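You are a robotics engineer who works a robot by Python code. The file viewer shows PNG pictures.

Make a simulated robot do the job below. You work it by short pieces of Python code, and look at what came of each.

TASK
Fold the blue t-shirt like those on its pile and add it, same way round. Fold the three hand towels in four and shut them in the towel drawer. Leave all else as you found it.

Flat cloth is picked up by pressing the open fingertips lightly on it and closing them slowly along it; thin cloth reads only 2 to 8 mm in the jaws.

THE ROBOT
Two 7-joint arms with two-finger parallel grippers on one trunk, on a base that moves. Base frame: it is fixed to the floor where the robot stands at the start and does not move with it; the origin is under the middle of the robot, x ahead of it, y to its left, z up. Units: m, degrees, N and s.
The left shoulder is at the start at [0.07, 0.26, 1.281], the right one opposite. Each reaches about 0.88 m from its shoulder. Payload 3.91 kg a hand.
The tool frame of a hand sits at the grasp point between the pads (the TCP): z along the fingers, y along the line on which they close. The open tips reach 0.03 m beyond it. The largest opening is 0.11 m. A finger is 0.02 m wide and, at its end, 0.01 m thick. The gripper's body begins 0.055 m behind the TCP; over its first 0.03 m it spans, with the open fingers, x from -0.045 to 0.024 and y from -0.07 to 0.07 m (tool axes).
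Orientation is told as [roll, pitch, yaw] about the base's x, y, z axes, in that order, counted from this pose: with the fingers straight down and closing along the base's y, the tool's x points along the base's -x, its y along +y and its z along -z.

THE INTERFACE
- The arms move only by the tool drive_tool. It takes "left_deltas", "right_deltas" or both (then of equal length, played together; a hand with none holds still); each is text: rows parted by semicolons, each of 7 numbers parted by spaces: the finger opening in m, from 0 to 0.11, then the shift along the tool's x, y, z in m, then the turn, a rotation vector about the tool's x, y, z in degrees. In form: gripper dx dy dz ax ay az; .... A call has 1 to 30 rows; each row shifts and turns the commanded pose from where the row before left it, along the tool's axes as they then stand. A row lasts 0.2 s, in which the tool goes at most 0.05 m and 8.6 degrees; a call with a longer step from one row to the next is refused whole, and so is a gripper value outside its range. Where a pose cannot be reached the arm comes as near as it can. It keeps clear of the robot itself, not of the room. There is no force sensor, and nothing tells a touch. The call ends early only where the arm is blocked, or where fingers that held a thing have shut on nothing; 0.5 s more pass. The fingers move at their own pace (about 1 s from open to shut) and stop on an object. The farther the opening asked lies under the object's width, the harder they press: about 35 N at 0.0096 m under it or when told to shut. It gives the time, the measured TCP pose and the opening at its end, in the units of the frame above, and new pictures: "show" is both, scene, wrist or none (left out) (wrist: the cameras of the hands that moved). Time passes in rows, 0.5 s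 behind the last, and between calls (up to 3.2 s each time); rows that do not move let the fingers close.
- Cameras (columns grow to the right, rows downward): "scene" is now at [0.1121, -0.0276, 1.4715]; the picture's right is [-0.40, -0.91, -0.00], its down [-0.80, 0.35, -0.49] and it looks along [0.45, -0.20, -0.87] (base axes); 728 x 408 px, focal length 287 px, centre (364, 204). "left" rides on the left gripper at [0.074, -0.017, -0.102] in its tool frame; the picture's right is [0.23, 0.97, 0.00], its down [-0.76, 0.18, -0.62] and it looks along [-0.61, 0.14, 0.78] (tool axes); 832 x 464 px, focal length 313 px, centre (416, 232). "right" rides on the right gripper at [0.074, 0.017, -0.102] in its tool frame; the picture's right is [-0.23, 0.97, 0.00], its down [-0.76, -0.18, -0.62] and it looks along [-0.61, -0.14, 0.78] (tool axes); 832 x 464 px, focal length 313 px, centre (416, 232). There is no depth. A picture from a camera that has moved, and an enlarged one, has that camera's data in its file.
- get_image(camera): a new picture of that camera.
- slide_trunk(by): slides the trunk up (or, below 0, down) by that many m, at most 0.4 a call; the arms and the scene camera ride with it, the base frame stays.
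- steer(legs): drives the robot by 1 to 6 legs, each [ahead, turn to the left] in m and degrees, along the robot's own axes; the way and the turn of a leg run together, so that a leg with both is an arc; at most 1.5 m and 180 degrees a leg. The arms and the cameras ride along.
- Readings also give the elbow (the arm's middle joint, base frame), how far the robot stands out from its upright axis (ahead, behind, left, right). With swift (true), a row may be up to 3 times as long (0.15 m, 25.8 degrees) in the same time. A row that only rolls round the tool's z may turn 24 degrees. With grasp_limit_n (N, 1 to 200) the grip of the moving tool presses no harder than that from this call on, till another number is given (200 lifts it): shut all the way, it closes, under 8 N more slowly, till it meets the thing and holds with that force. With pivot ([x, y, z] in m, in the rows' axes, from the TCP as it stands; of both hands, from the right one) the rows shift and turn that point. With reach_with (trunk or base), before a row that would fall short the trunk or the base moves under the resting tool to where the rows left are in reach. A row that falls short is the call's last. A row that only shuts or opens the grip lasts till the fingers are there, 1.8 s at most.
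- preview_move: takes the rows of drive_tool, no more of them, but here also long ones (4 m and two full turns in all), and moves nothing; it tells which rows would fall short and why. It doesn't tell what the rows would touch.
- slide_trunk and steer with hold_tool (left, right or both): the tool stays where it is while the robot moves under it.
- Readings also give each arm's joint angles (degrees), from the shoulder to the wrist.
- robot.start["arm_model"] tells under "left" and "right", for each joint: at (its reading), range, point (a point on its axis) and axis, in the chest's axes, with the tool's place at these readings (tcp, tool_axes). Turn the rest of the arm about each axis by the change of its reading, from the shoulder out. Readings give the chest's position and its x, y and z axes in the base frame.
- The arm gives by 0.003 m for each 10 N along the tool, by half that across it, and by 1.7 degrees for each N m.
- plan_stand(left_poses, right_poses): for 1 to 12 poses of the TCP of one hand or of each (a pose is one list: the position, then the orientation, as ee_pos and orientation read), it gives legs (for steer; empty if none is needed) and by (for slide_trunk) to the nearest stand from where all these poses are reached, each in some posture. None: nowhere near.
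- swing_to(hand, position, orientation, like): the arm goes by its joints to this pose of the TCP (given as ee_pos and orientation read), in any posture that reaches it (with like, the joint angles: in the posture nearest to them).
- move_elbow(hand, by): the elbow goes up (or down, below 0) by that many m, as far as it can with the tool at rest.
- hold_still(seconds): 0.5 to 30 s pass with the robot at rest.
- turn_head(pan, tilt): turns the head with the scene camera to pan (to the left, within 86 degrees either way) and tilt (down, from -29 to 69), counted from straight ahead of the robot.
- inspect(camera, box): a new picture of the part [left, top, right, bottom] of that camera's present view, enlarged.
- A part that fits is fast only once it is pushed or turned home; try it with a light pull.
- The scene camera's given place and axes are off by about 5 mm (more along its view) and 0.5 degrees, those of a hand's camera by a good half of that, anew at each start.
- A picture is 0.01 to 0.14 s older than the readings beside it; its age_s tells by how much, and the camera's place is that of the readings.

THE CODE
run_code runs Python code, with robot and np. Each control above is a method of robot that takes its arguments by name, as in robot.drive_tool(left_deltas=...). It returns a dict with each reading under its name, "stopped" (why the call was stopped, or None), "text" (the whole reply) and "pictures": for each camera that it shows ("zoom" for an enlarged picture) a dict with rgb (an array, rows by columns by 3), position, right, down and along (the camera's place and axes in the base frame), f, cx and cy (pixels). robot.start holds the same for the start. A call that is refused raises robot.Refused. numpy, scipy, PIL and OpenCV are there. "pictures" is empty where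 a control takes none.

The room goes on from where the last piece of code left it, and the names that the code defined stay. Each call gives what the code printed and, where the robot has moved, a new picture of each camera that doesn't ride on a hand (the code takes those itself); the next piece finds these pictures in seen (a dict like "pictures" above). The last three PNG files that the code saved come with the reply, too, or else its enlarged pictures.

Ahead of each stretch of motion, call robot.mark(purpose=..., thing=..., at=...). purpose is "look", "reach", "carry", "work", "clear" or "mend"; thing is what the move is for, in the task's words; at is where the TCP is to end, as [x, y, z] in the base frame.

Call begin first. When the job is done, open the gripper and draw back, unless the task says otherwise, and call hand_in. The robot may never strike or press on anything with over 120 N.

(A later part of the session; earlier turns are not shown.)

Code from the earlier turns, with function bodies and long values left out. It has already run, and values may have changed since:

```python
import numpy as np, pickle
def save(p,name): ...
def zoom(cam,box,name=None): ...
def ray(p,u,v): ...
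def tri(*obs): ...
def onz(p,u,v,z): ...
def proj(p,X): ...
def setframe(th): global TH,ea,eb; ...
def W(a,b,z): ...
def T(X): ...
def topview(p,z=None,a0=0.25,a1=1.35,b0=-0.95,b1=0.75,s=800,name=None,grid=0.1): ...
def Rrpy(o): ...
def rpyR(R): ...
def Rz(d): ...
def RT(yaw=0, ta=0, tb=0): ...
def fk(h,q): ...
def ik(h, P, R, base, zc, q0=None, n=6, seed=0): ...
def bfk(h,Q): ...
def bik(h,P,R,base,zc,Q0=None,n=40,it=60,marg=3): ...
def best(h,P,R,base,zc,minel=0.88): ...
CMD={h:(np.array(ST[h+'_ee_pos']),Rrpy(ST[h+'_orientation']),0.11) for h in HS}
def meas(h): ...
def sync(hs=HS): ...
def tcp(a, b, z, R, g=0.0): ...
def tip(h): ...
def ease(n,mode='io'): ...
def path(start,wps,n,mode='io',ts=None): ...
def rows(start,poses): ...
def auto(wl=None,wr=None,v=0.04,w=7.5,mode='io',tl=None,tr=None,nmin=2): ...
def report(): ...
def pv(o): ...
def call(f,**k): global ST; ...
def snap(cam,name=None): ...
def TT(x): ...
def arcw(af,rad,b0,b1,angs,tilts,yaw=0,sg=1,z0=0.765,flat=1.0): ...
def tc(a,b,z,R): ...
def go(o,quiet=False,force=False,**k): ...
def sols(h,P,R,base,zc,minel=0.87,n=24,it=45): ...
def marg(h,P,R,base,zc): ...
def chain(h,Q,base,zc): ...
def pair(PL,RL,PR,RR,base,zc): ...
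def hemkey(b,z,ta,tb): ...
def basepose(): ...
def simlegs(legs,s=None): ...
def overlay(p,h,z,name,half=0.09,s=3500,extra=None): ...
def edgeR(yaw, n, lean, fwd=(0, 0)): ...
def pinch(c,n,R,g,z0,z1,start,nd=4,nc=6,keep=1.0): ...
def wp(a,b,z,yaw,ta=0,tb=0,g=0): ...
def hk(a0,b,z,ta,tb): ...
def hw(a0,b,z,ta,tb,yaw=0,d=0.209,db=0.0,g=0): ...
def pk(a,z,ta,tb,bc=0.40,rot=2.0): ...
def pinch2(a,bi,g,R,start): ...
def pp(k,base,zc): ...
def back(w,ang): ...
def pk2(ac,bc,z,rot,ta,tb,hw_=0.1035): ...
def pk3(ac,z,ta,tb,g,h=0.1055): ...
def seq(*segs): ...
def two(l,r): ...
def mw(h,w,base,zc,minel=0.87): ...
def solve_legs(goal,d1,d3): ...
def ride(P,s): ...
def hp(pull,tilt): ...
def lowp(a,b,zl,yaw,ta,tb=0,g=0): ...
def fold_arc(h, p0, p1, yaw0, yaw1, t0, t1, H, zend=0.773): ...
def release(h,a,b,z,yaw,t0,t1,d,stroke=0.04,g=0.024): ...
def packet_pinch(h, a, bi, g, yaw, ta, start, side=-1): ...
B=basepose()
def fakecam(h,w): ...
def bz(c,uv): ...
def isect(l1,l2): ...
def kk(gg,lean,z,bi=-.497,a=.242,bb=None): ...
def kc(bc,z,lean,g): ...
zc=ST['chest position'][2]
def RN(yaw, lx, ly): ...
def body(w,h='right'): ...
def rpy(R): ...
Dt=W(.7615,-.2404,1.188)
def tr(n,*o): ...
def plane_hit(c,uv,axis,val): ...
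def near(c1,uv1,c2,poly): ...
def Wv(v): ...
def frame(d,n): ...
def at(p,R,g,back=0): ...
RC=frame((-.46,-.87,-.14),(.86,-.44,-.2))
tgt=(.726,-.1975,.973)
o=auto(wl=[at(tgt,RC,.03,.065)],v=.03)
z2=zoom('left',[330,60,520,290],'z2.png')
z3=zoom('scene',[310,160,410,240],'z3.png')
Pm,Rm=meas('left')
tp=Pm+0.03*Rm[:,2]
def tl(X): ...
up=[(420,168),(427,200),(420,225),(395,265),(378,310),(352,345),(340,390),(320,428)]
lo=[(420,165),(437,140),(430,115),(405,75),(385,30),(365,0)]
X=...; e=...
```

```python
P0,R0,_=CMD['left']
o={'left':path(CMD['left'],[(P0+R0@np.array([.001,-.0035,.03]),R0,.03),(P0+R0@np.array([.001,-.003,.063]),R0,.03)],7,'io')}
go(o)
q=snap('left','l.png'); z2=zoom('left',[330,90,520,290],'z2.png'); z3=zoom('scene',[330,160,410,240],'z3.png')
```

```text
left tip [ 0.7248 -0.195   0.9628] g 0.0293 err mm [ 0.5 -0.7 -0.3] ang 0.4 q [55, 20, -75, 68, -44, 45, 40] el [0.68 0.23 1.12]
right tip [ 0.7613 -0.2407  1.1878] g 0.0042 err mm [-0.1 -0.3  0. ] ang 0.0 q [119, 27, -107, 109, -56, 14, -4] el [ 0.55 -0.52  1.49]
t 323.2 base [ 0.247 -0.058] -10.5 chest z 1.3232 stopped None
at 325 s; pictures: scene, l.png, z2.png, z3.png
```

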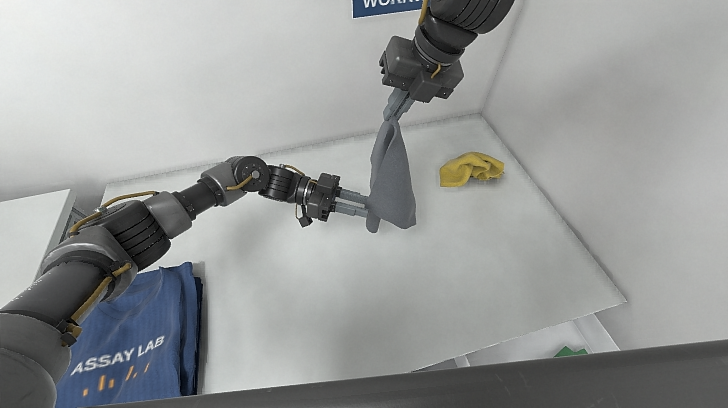

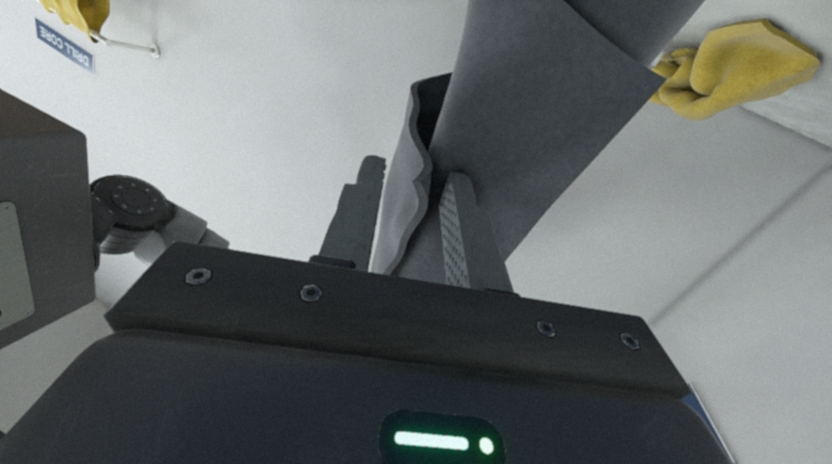

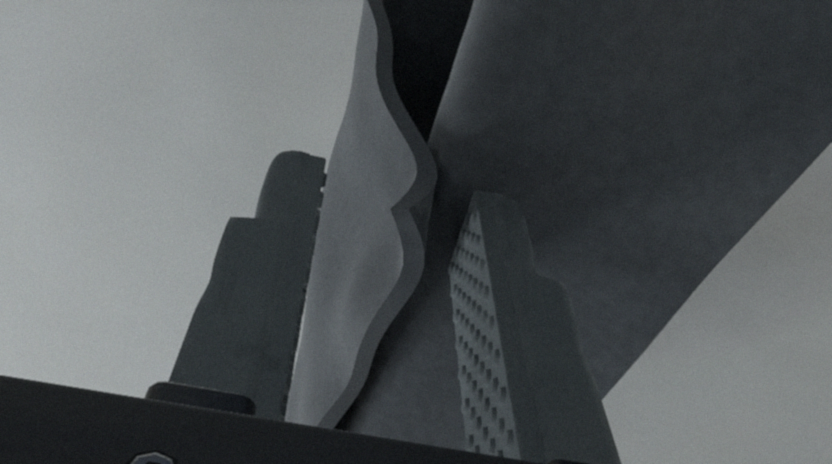

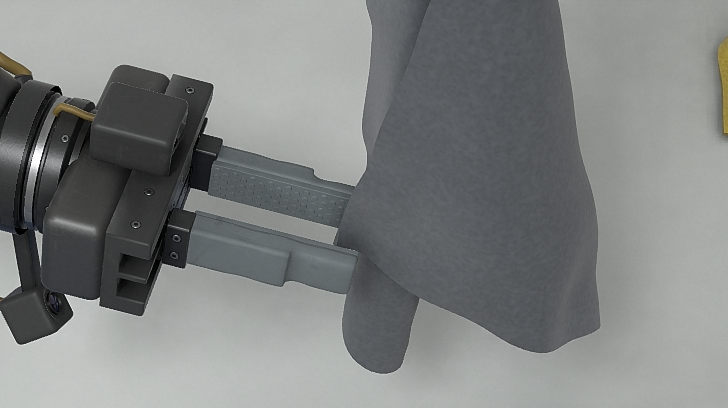

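```python
Pm,Rm=meas('left'); tp=Pm+0.03*Rm[:,2]
X,e=tri((z3,334,243),(z2,393,208)); print('C',T(X).round(3),tl(X),e)
up=[(400,210),(414,240),(412,270),(385,315),(368,350),(350,395),(328,428)]
lo=[(400,205),(425,185),(424,155),(405,115),(386,80),(384,40),(374,0)]
for uv in [(342,220),(356,185),(378,135)]:
    X,e=near(z3,uv,z2,up); print('up',tl(W(*X)),e)
for uv in [(355,251),(385,270),(418,297)]:
    X,e=near(z3,uv,z2,lo); print('lo',tl(W(*X)),e)
for uv in [(472,0),(450,70),(430,140)]:
    o_,d_=ray(z2,*uv); o_=Rm.T@(o_-tp); d_=Rm.T@d_; print('roll side',[ (o_+d_*(z-o_[2])/d_[2]).round(3) for z in (.0,.02,.04)])
```

```text
C [ 0.727 -0.186  0.969] [ 0.0048 -0.001  -0.0086] [0.0016, 0.0016]
up [-0.0065  0.0051 -0.0087] 0.0
up [-0.0338  0.0005 -0.0064] 0.0
up [-0.0659 -0.0023 -0.0017] 0.0015
lo [0.0087 0.0043 0.0012] 0.0
lo [0.0124 0.0003 0.0166] 0.0001
lo [ 0.0173 -0.0066  0.0349] 0.0
roll side [array([0.044, 0.003, 0.   ]), array([0.039, 0.006, 0.02 ]), array([0.035, 0.009, 0.04 ])]
roll side [array([0.032, 0.003, 0.   ]), array([0.025, 0.006, 0.02 ]), array([0.019, 0.009, 0.04 ])]
roll side [array([0.018, 0.003, 0.   ]), array([0.009, 0.006, 0.02 ]), array([0.001, 0.009, 0.04 ])]
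at 325 s; pictures: none, as the robot has not moved
```

```python
P0,R0,_=CMD['left']
P=path(CMD['left'],[(P0+R0@np.array([0,-.005,.001]),R0,.016)],3,'lin'); P+=path(P[-1],[(P0+R0@np.array([-.001,-.006,.015]),R0,.016)],4,'io')
go({'left':P})
q=snap('left','l.png'); z2=zoom('left',[330,90,520,290],'z2.png'); z3=zoom('scene',[330,160,410,240],'z3.png')
```

```text
left tip [ 0.7128 -0.2058  0.963 ] g 0.0163 err mm [ 0.5 -0.8 -0.2] ang 0.4 q [53, 19, -74, 70, -44, 42, 41] el [0.68 0.22 1.11]
right tip [ 0.7614 -0.2408  1.1878] g 0.0042 err mm [-0.1 -0.4  0. ] ang 0.0 q [119, 27, -107, 109, -56, 14, -4] el [ 0.55 -0.52  1.49]
t 326.3 base [ 0.247 -0.058] -10.5 chest z 1.3232 stopped None
at 327 s; pictures: scene, l.png, z2.png, z3.png
```

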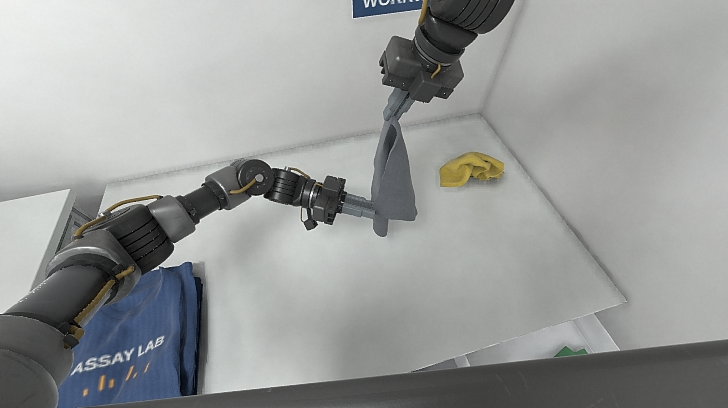

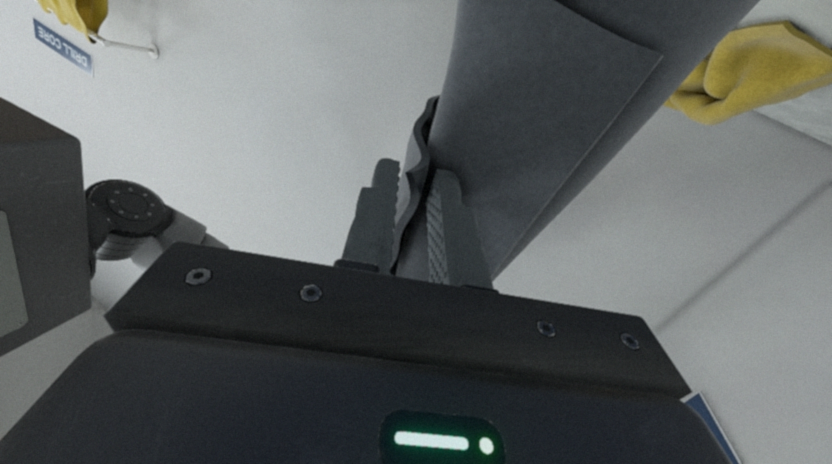

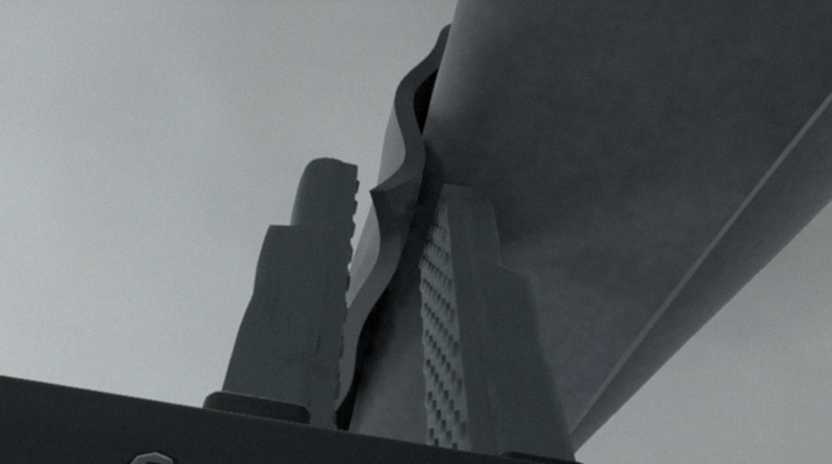

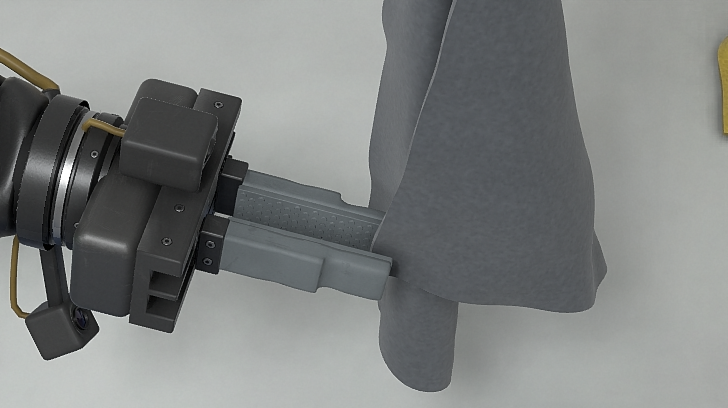

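```python
P0,R0,_=CMD['left']
P=path(CMD['left'],[(P0+R0@np.array([.001,-.001,.004]),R0,0)],3,'lin'); P+=[P[-1]]*2
go({'left':P})
q=snap('left','l.png'); z2=zoom('left',[330,90,520,290],'z2.png'); z3=zoom('scene',[330,160,410,240],'z3.png')
```

```text
left tip [ 0.7106 -0.208   0.9615] g 0.0034 err mm [ 1.2 -0.1 -0.4] ang 0.4 q [53, 19, -74, 70, -44, 42, 41] el [0.67 0.22 1.11]
right tip [ 0.7614 -0.2407  1.1878] g 0.0042 err mm [-0.1 -0.3  0. ] ang 0.0 q [119, 27, -107, 109, -56, 14, -4] el [ 0.55 -0.53  1.49]
t 328.1 base [ 0.247 -0.058] -10.5 chest z 1.3232 stopped None
at 330 s; pictures: scene, l.png, z2.png, z3.png
```

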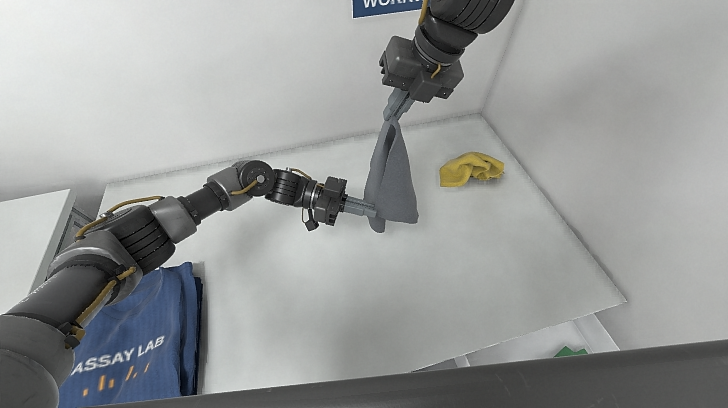

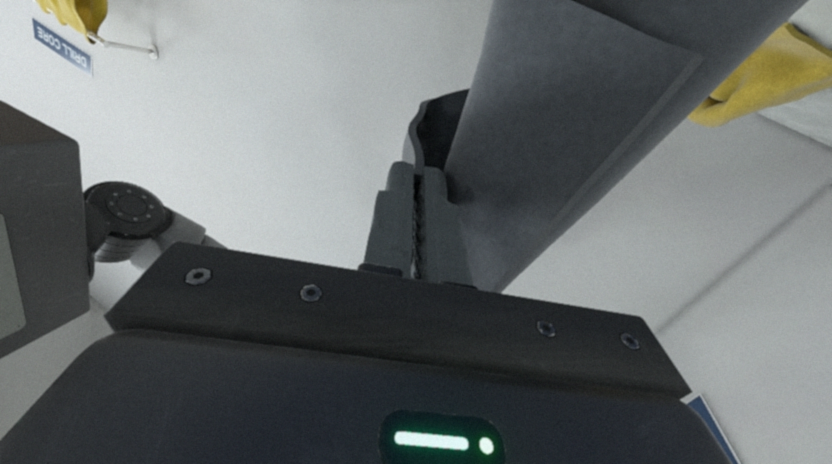

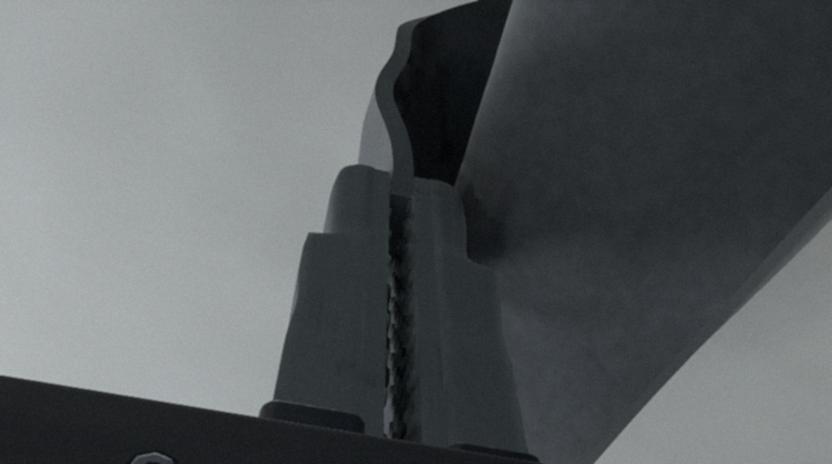

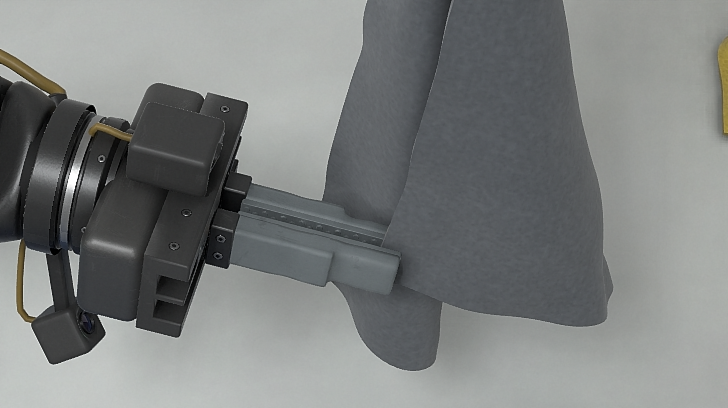

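```python
def tipc(w): return T(w[0]+0.03*w[1][:,2])
def dist(o): return np.array([np.linalg.norm(tipc(l)-tipc(r)) for l,r in zip(o['left'],o['right'])]).round(3)
wl=[wp(.735,-.10,.99,262,-5,-65),wp(.765,-.0,1.05,268,0,-45),wp(.78,.04,1.10,270,5,-28)]
wr=[wp(.765,-.235,1.165,145,12,16),wp(.775,-.205,1.125,112,8,12),wp(.78,-.19,1.10,90,5,8)]
o=auto(wl=wl,wr=wr,v=.03,w=6,tl=[0,.36,.72,1],tr=[0,.36,.72,1]); print(len(o['left']),dist(o)); pv(o)
```

```text
21 [0.227 0.227 0.226 0.226 0.225 0.224 0.223 0.223 0.223 0.222 0.22  0.219
 0.218 0.218 0.22  0.222 0.224 0.226 0.228 0.229 0.23 ]
every row is in reach
at 330 s; pictures: scene
```

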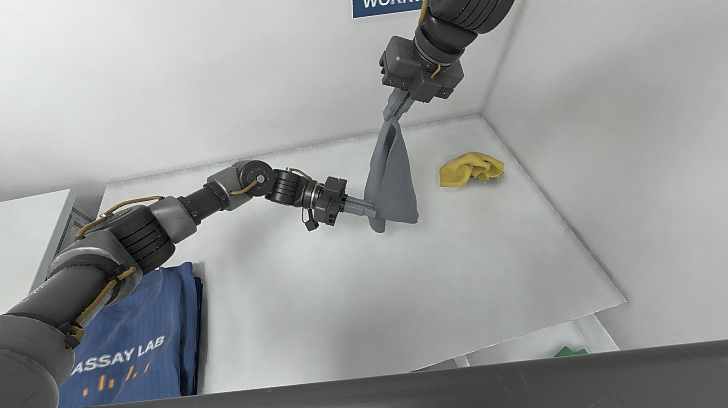

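```python
robot.mark(purpose='work',thing='grey hand towel',at=W(.78,.04,1.10).tolist())
go(o)
q=snap('left','l.png'); p=snap('right','r.png'); z3=zoom('scene',[220,100,440,270],'z3.png')
```

```text
left tip [0.7799 0.0394 1.0953] g 0.0034 err mm [-0.2 -0.7  0. ] ang 0.3 q [86, 48, -75, 118, -73, 3, 81] el [0.68 0.39 1.31]
right tip [ 0.78   -0.1904  1.0991] g 0.0042 err mm [-0.2 -0.4  0.5] ang 0.4 q [107, 10, -104, 92, -69, 13, 74] el [ 0.62 -0.43  1.43]
t 334.8 base [ 0.247 -0.058] -10.5 chest z 1.3262 stopped None
at 337 s; pictures: scene, l.png, r.png, z3.png
```

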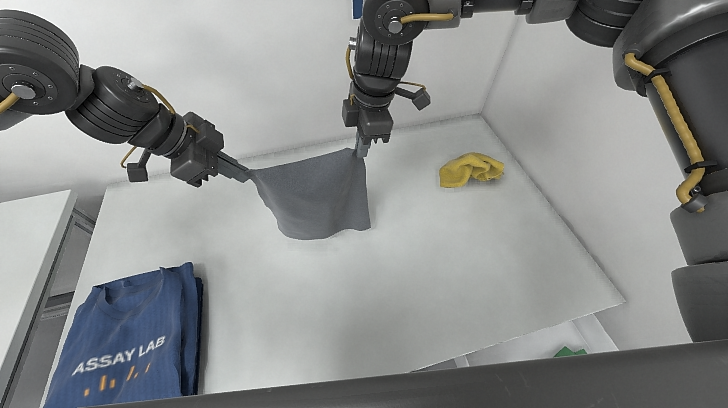

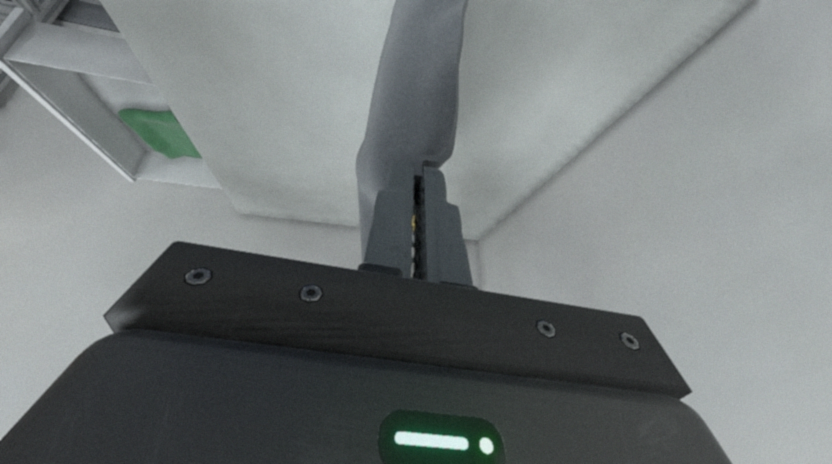

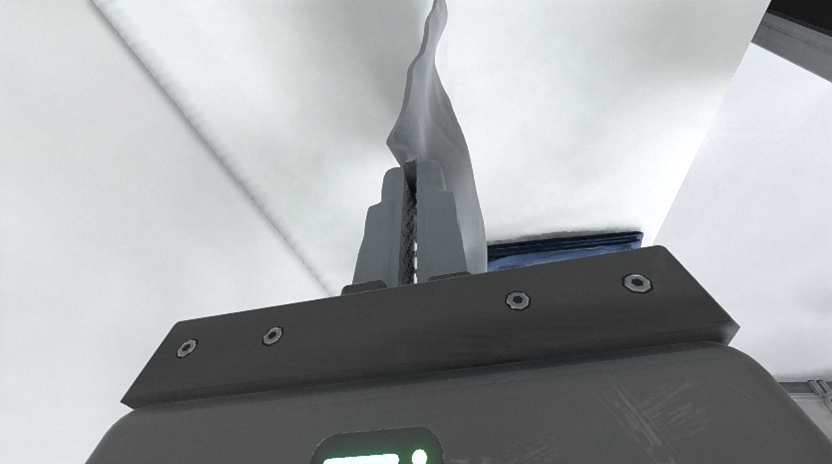

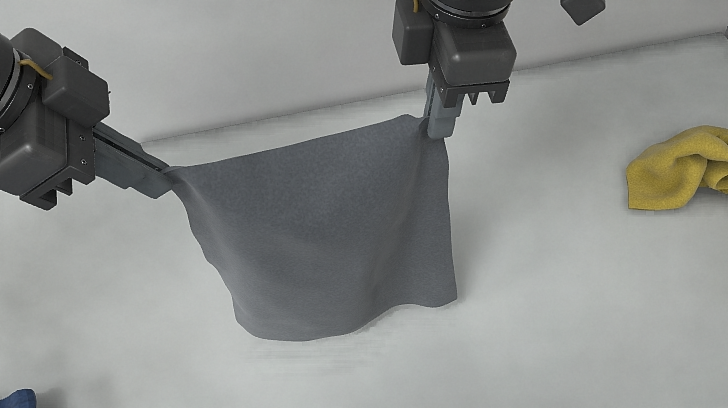

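```python
for uv in [(457,298),(300,341),(238,320)]:
    print(uv,[plane_hit(z3,uv,0,a).round(3) for a in (.76,.78,.80)])
for uv in [(405,113),(300,143),(172,167)]:
    print('top',uv,[plane_hit(z3,uv,0,a).round(3) for a in (.78,)])
for a,z in [(.86,1.09),(.8,1.04),(.7,.96),(.62,.88),(.58,.84)]:
    print(a,z,[(ta,mw('left',wp(a,.04,z,270,ta,-25),B,zc),mw('right',wp(a,-.19,z,90,ta,8),B,zc)) for ta in (-10,0,15)])
z1=zoom('left',[340,0,520,180],'z1.png')
```

```text
(457, 298) [array([ 0.76 , -0.208,  0.838]), array([ 0.78 , -0.214,  0.803]), array([ 0.8  , -0.22 ,  0.768])]
(300, 341) [array([ 0.76 , -0.023,  0.825]), array([ 0.78 , -0.02 ,  0.789]), array([ 0.8  , -0.017,  0.753])]
(238, 320) [array([0.76 , 0.028, 0.898]), array([0.78 , 0.034, 0.866]), array([0.8  , 0.04 , 0.834])]
top (405, 113) [array([ 0.78 , -0.165,  1.122])]
top (300, 143) [array([ 0.78 , -0.076,  1.111])]
top (172, 167) [array([0.78 , 0.026, 1.112])]
0.86 1.09 [(-10, 3, 3), (0, 5, 3), (15, 10, 3)]
0.8 1.04 [(-10, 7, 3), (0, 10, 3), (15, 14, 3)]
0.7 0.96 [(-10, 13, 3), (0, 14, 6), (15, 10, 8)]
0.62 0.88 [(-10, 12, 6), (0, 11, 10), (15, 8, 8)]
0.58 0.84 [(-10, 12, 8), (0, 16, 7), (15, 11, 16)]
at 339 s; pictures: z1.png
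```

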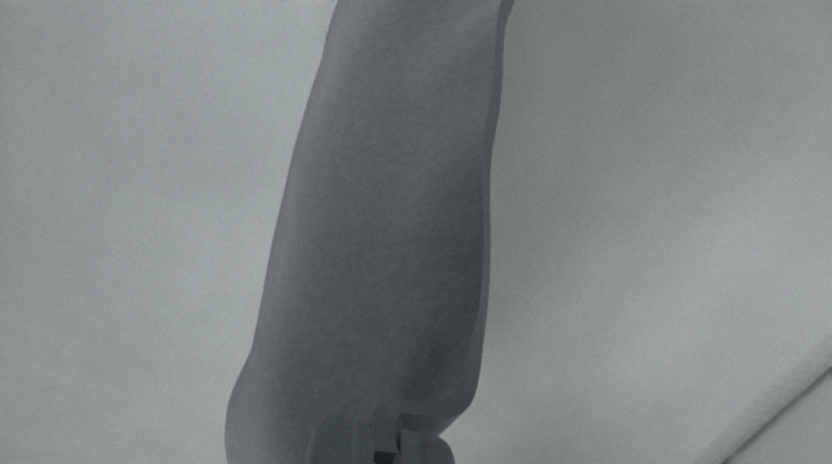

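```python
K=[(.83,1.095,8),(.845,1.075,10),(.815,1.045,10),(.75,.99,10),(.67,.92,10),(.595,.86,10)]
wl=[wp(a,.04,z,270,ta,-25) for a,z,ta in K]; wr=[wp(a,-.19,z,90,ta,10) for a,z,ta in K]
ts=[0,.15,.25,.37,.56,.79,1]
o=auto(wl=wl,wr=wr,v=.03,tl=ts,tr=ts); print(len(o['left']))
robot.mark(purpose='work',thing='grey hand towel',at=W(.595,.04,.86).tolist())
go(o)
q=snap('left','l.png'); p=snap('right','r.png'); z3=zoom('scene',[220,160,440,330],'z3.png')
```

```text
21
left tip [0.5954 0.0395 0.8562] g 0.0034 err mm [ 0.3 -0.5  0.5] ang 0.2 q [49, 49, -94, 134, -45, -49, 66] el [0.61 0.41 1.14]
right tip [ 0.5959 -0.1904  0.8577] g 0.0042 err mm [ 0.9 -0.3 -0.6] ang 0.3 q [78, 14, -118, 120, -57, -35, 88] el [ 0.62 -0.45  1.23]
t 343.4 base [ 0.247 -0.058] -10.5 chest z 1.3241 stopped None
at 344 s; pictures: scene, l.png, r.png, z3.png
```

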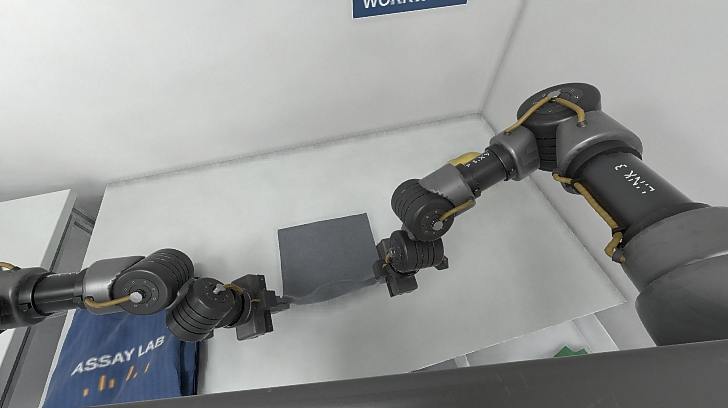

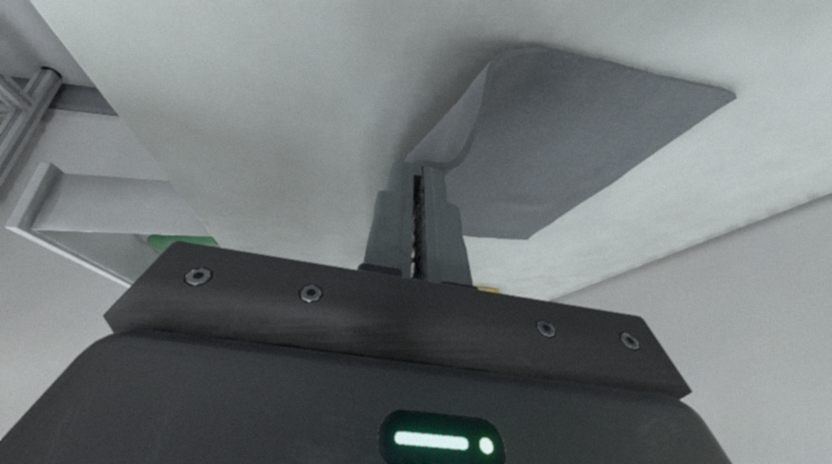

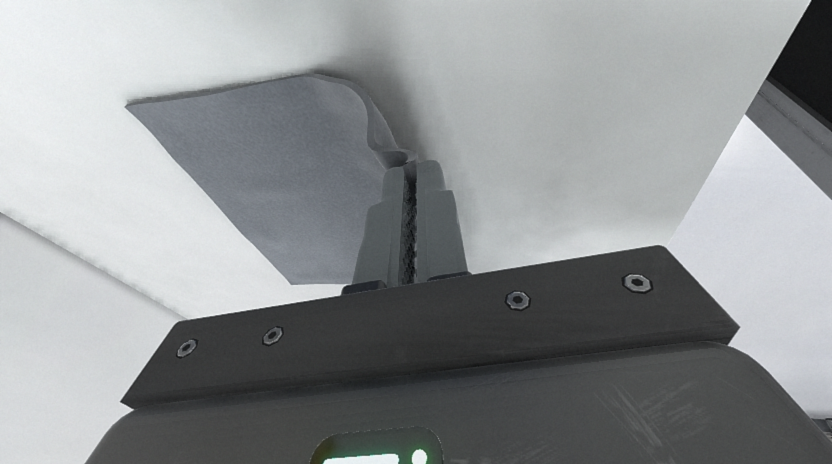

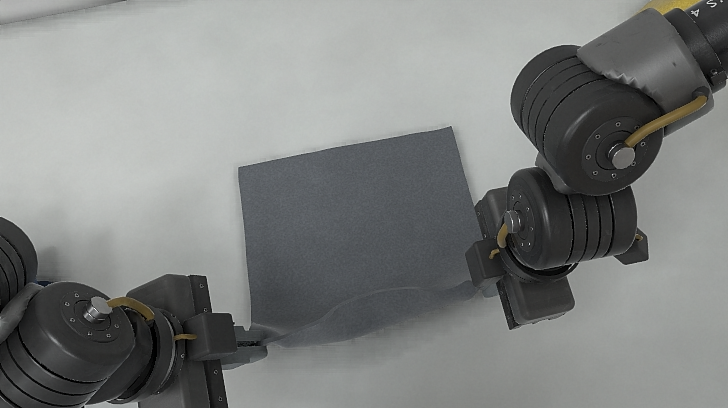

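```python
print('FL',T(onz(z3,238,166,.765)).round(4),T(onz(q,737,97,.765)).round(4),T(onz(p,291,284,.765)).round(4))
print('FR',T(onz(z3,452,126,.765)).round(4),T(onz(p,126,105,.765)).round(4),T(onz(q,529,239,.765)).round(4))
im=topview(z3,z=0.765,a0=0.5,a1=0.9,b0=-0.3,b1=0.15,s=1800,name='tv.png',grid=0.02)
z1=zoom('right',[330,60,480,200],'z1.png'); z2=zoom('left',[370,60,520,200],'z2.png')
```

```text
FL [0.8563 0.0511 0.765 ] [0.8574 0.0541 0.765 ] [0.8565 0.0539 0.765 ]
FR [ 0.8435 -0.2258  0.765 ] [ 0.8423 -0.2221  0.765 ] [ 0.848  -0.2207  0.765 ]
at 344 s; pictures: tv.png, z1.png, z2.png
```

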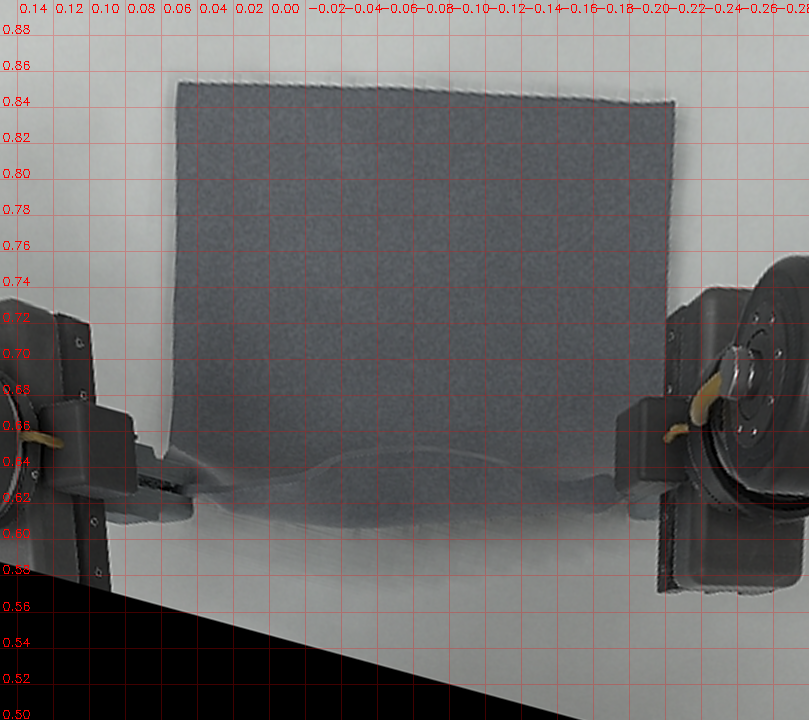

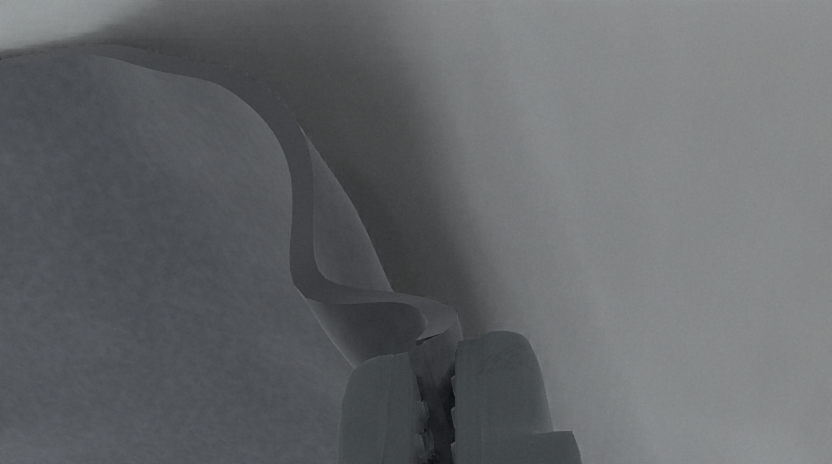

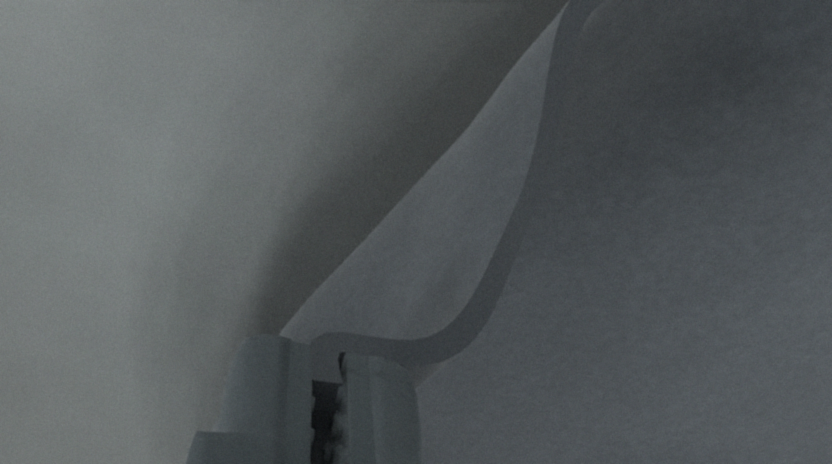

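```python
wl=[wp(.68,.042,.875,270,2,-21),wp(.765,.044,.862,269,-4,-16),wp(.82,.045,.822,268,-8,-12),wp(.843,.045,.785,267,-10,-10)]
wr=[wp(.674,-.192,.875,90,2,8),wp(.754,-.195,.862,89,-4,6),wp(.805,-.197,.822,88,-8,4),wp(.827,-.197,.785,87,-10,2)]
ts=[0,.27,.55,.8,1]
o=auto(wl=wl,wr=wr,v=.028,tl=ts,tr=ts); print(len(o['left'])); pv(o)
```

```text
16
right hand would fall short: row 14, 15, 16 (row 14: joint 3 at its end (1 is at the shoulder); short by 0.012 m and 1.0 degrees; another posture of the arm reaches the last pose; with reach_with the robot looks for a place from which the rows are in reach)
at 344 s; pictures: scene
```

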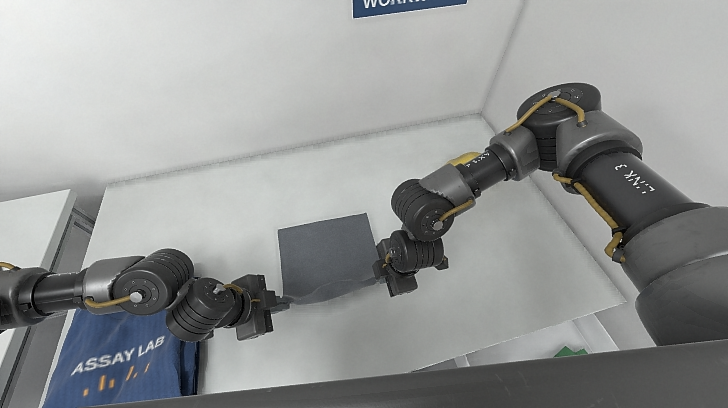

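```python
for ta,tb in [(-8,10),(0,2),(0,8),(-5,14),(-10,18)]:
    wr=[wp(.674,-.192,.875,90,4,10),wp(.754,-.195,.862,89,ta*.4,(10+tb)/2),wp(.805,-.197,.822,88,ta*.8,tb),wp(.831,-.197,.779,87,ta,tb),wp(.875,-.197,.779,87,ta+10,tb)]
    o=auto(wr=wr,v=.028); print(ta,tb,end=' '); pv(o)
```

```text
-8 10 right hand would fall short: row 14 (row 14: joint 3 at its end (1 is at the shoulder); short by 0.014 m and 0.0 degrees; another posture of the arm reaches the last pose; with reach_with the robot looks for a place from which the rows are in reach)
0 2 every row is in reach
0 8 every row is in reach
-5 14 every row is in reach
-10 18 right hand would fall short: row 14 (row 14: joint 3 at its end (1 is at the shoulder); short by 0.014 m and 0.0 degrees; the last pose is in reach with the trunk moved by -0.15 m; with reach_with the robot looks for a place from which the rows are in reach)
at 344 s; pictures: scene
```

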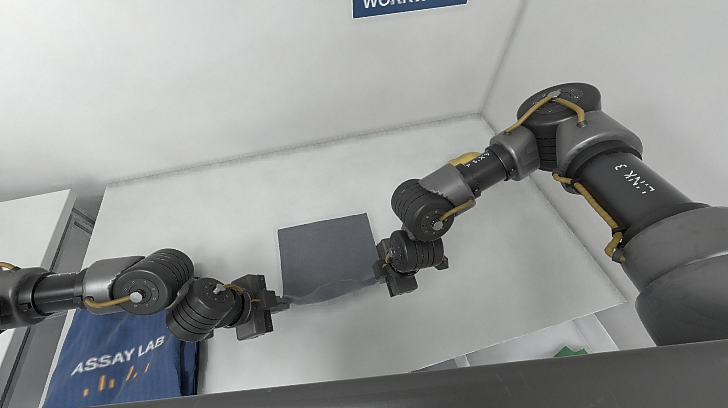

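```python
wl=[wp(.68,.042,.875,270,4,-21),wp(.765,.044,.862,269,0,-16),wp(.82,.045,.822,268,-3,-12),wp(.843,.045,.785,267,-5,-10)]
wr=[wp(.674,-.192,.875,90,5,9),wp(.754,-.195,.862,89,2,7),wp(.805,-.197,.822,88,0,5),wp(.827,-.197,.785,87,0,3)]
o=auto(wl=wl,wr=wr,v=.028,tl=ts,tr=ts)
robot.mark(purpose='work',thing='grey hand towel',at=W(.843,.045,.81).tolist())
go(o)
q=snap('left','l.png'); p=snap('right','r.png'); z3=zoom('scene',[240,170,420,310],'z3.png')
```

```text
left tip [0.8434 0.045  0.7844] g 0.0034 err mm [ 0.2 -0.1  1.2] ang 0.5 q [68, 22, -99, 59, -60, 1, 44] el [0.71 0.24 1.18]
right tip [ 0.8294 -0.1965  0.785 ] g 0.0042 err mm [2.3 0.5 0.5] ang 0.3 q [72, -14, -129, 30, -53, 21, 49] el [ 0.62 -0.28  1.19]
t 347.3 base [ 0.247 -0.058] -10.5 chest z 1.3241 stopped None
at 347 s; pictures: scene, l.png, r.png, z3.png
```

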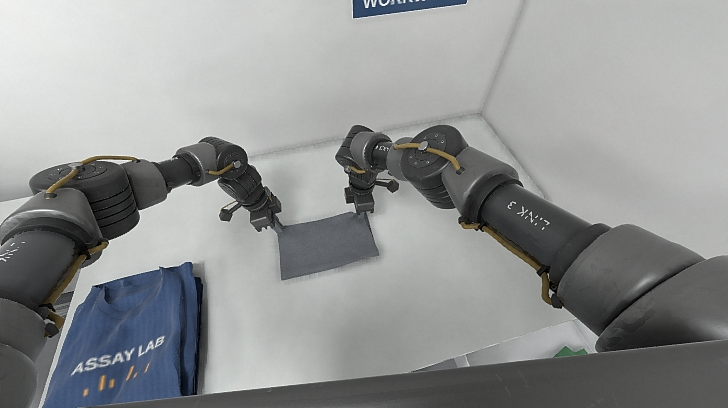

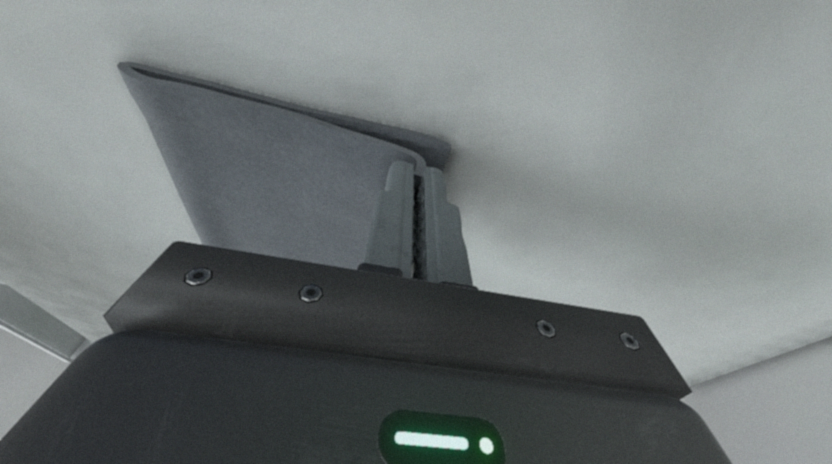

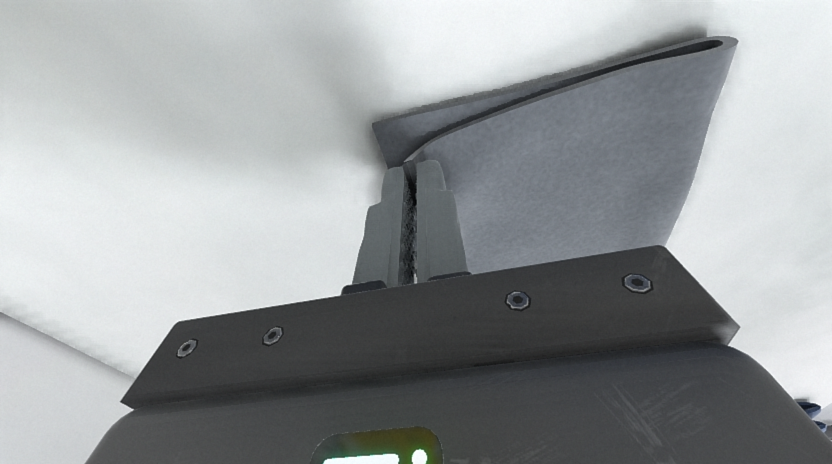

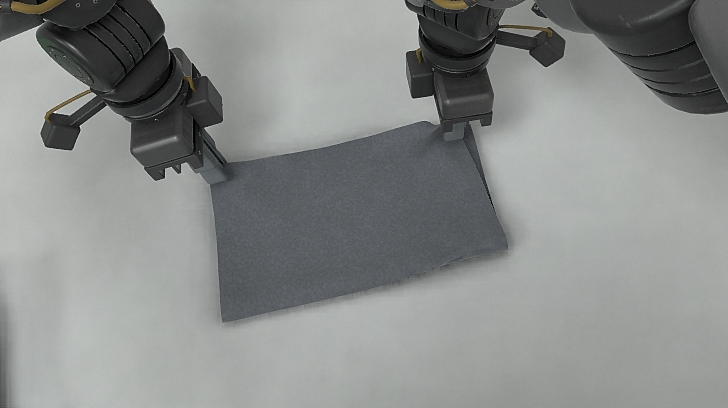

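```python
im=topview(z3,z=0.772,a0=0.62,a1=0.92,b0=-0.3,b1=0.12,s=2000,name='tv.png',grid=0.02)
overlay(p,'right',0.765,'z1.png',half=0.06,s=5000); overlay(q,'left',0.765,'z2.png',half=0.06,s=5000)
print(T(onz(p,372,123,.765)).round(4),T(onz(q,452,147,.765)).round(4))
```

```text
[ 0.8425 -0.2241  0.765 ] [0.8576 0.055  0.765 ]
at 347 s; pictures: tv.png, z1.png, z2.png
```

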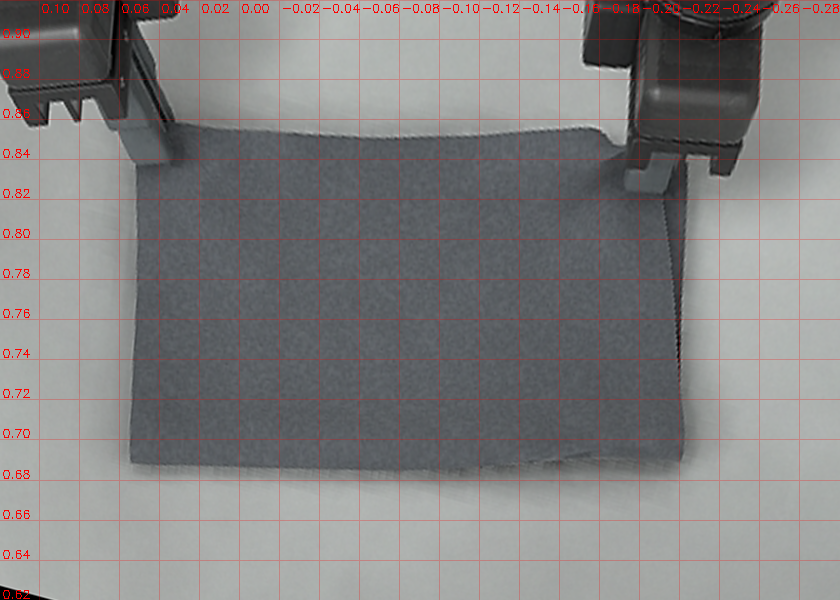

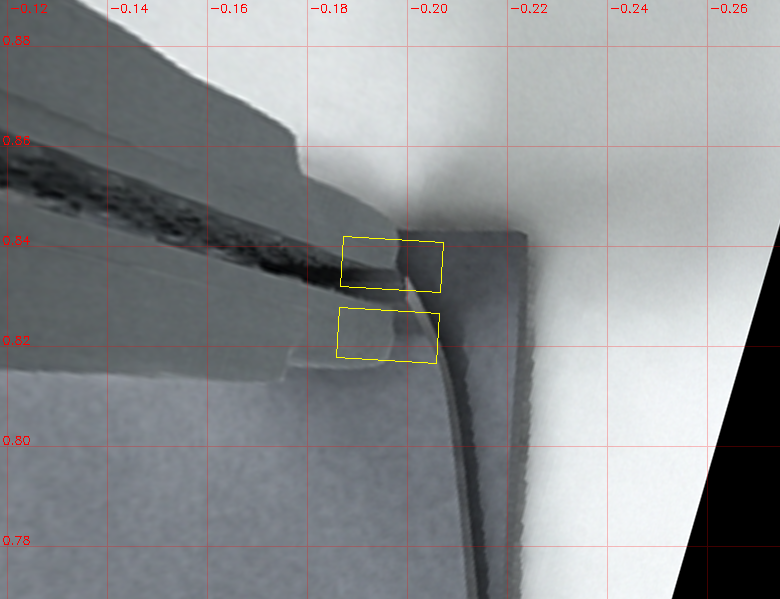

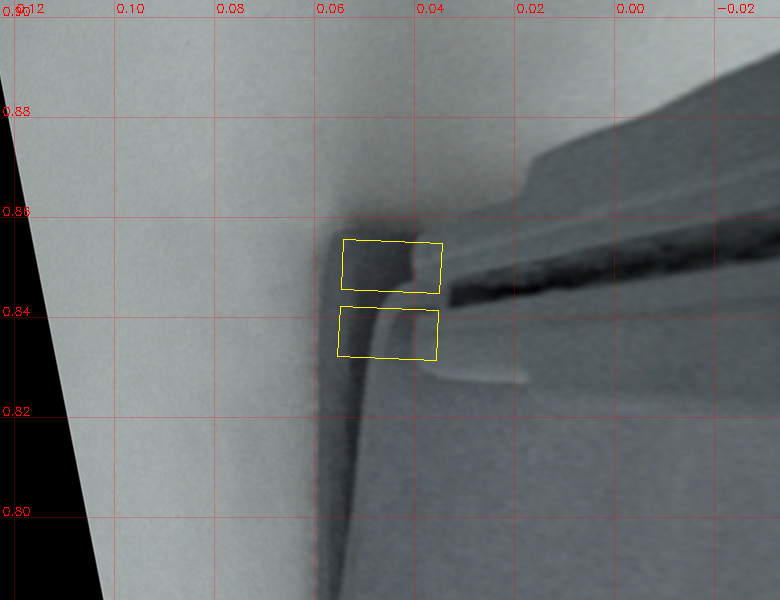

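```python
robot.mark(purpose='clear',thing='grey hand towel',at=W(.77,-.225,.83).tolist())
S=dict(CMD)
Pl=path(S['left'],[wp(.844,.045,.7785,267,-4,-9)],2,'lin'); Pr=path(S['right'],[wp(.826,-.199,.7775,87,0,3)],2,'lin')
CMD['left']=Pl[-1]; CMD['right']=Pr[-1]
Pl+=release('left',.844,.045,.7785,267,(-3,-9),(3,-9),(1,0),stroke=.022); Pr+=release('right',.826,-.199,.7775,87,(2,3),(9,4),(.97,-.24),stroke=.028)
CMD['left']=Pl[-1]; CMD['right']=Pr[-1]
o=auto(wl=[wp(.85,.11,.88,268,3,-20,.035),wp(.79,.22,.95,270,0,-40,.03)],wr=[wp(.83,-.222,.84,50,6,7,.04),wp(.772,-.215,.83,-2,3,9,.044)],v=.04,w=8)
CMD.update(S); o={'left':Pl+o['left'],'right':Pr+o['right']}; print(len(o['left']),len(o['right']))
go(o)
p=snap('right','r.png'); z3=zoom('scene',[240,170,420,310],'z3.png'); overlay(p,'right',0.77,'z1.png',half=0.1,s=3000)
```

```text
26 26
left tip [0.7894 0.2202 0.9448] g 0.0319 err mm [-0.6  0.1  1.2] ang 0.1 q [67, 69, -86, 94, -50, 24, 37] el [0.57 0.49 1.26]
right tip [ 0.7737 -0.2151  0.8293] g 0.0429 err mm [ 1.5 -0.1 -0.2] ang 0.3 q [68, 11, -92, 70, -67, -14, 136] el [ 0.61 -0.43  1.18]
t 353.1 base [ 0.247 -0.058] -10.5 chest z 1.324 stopped None
at 353 s; pictures: scene, r.png, z3.png, z1.png
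```

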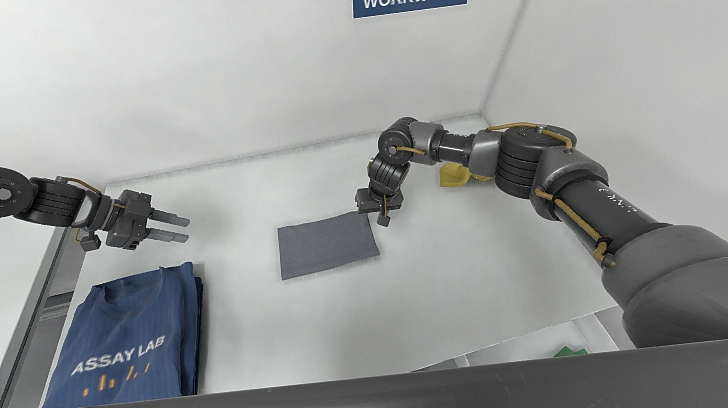

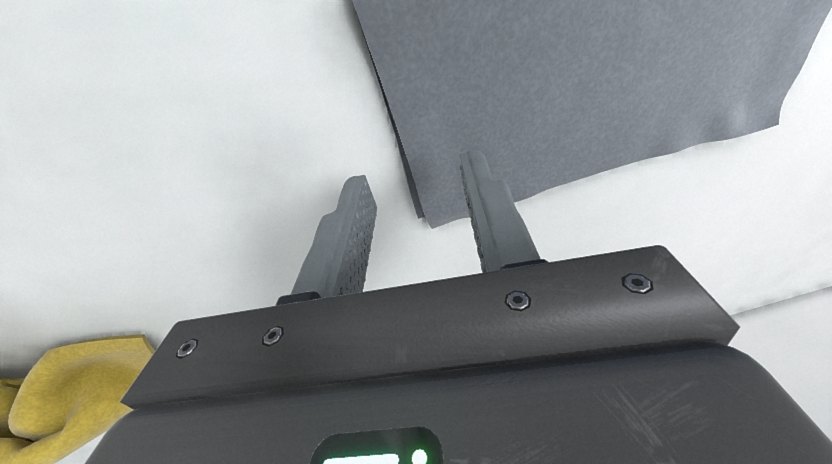

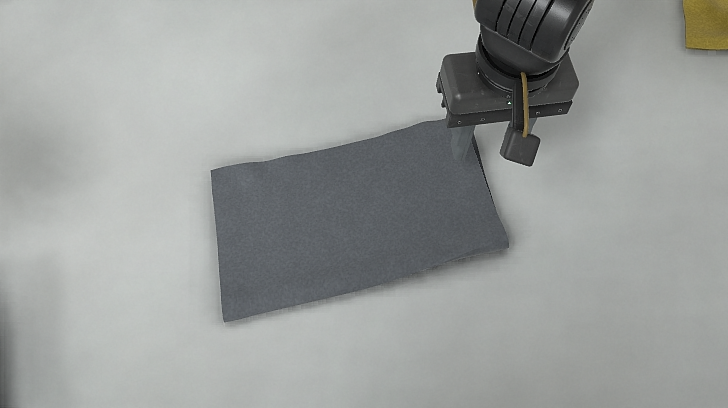

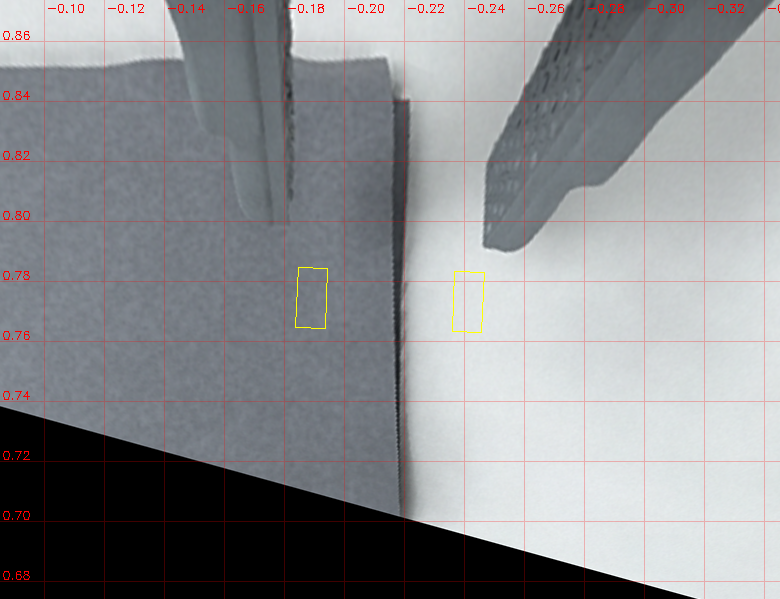

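```python
robot.mark(purpose='reach',thing='grey hand towel',at=W(.785,-.195,.79).tolist())
def k2(a,bi,g,lean,z,yaw=-1.5,ta=1): return wp(a,bi-g/2,z,yaw,ta,lean,g)
P=path(CMD['right'],[k2(.782,-.190,.042,9,.785),k2(.782,-.190,.042,9,.762)],5,'o')
P+=path(P[-1],[k2(.782,-.190,.022,14,.7622)],4,'lin'); P+=path(P[-1],[k2(.782,-.193,0,16,.7625)],3,'lin'); P+=[P[-1]]
go({'right':P})
p=snap('right','r.png'); z1=zoom('right',[330,40,520,290],'z1.png')
```

```text
left tip [0.7889 0.2199 0.9452] g 0.0319 err mm [-1.1 -0.1  1.6] ang 0.2 q [67, 69, -86, 94, -50, 24, 37] el [0.57 0.49 1.26]
right tip [ 0.7838 -0.1934  0.7644] g 0.0087 err mm [ 1.6 -0.5  2.1] ang 0.4 q [62, 6, -93, 50, -58, -5, 121] el [ 0.6  -0.39  1.14]
t 355.9 base [ 0.247 -0.058] -10.5 chest z 1.324 stopped None
at 356 s; pictures: scene, r.png, z1.png
```

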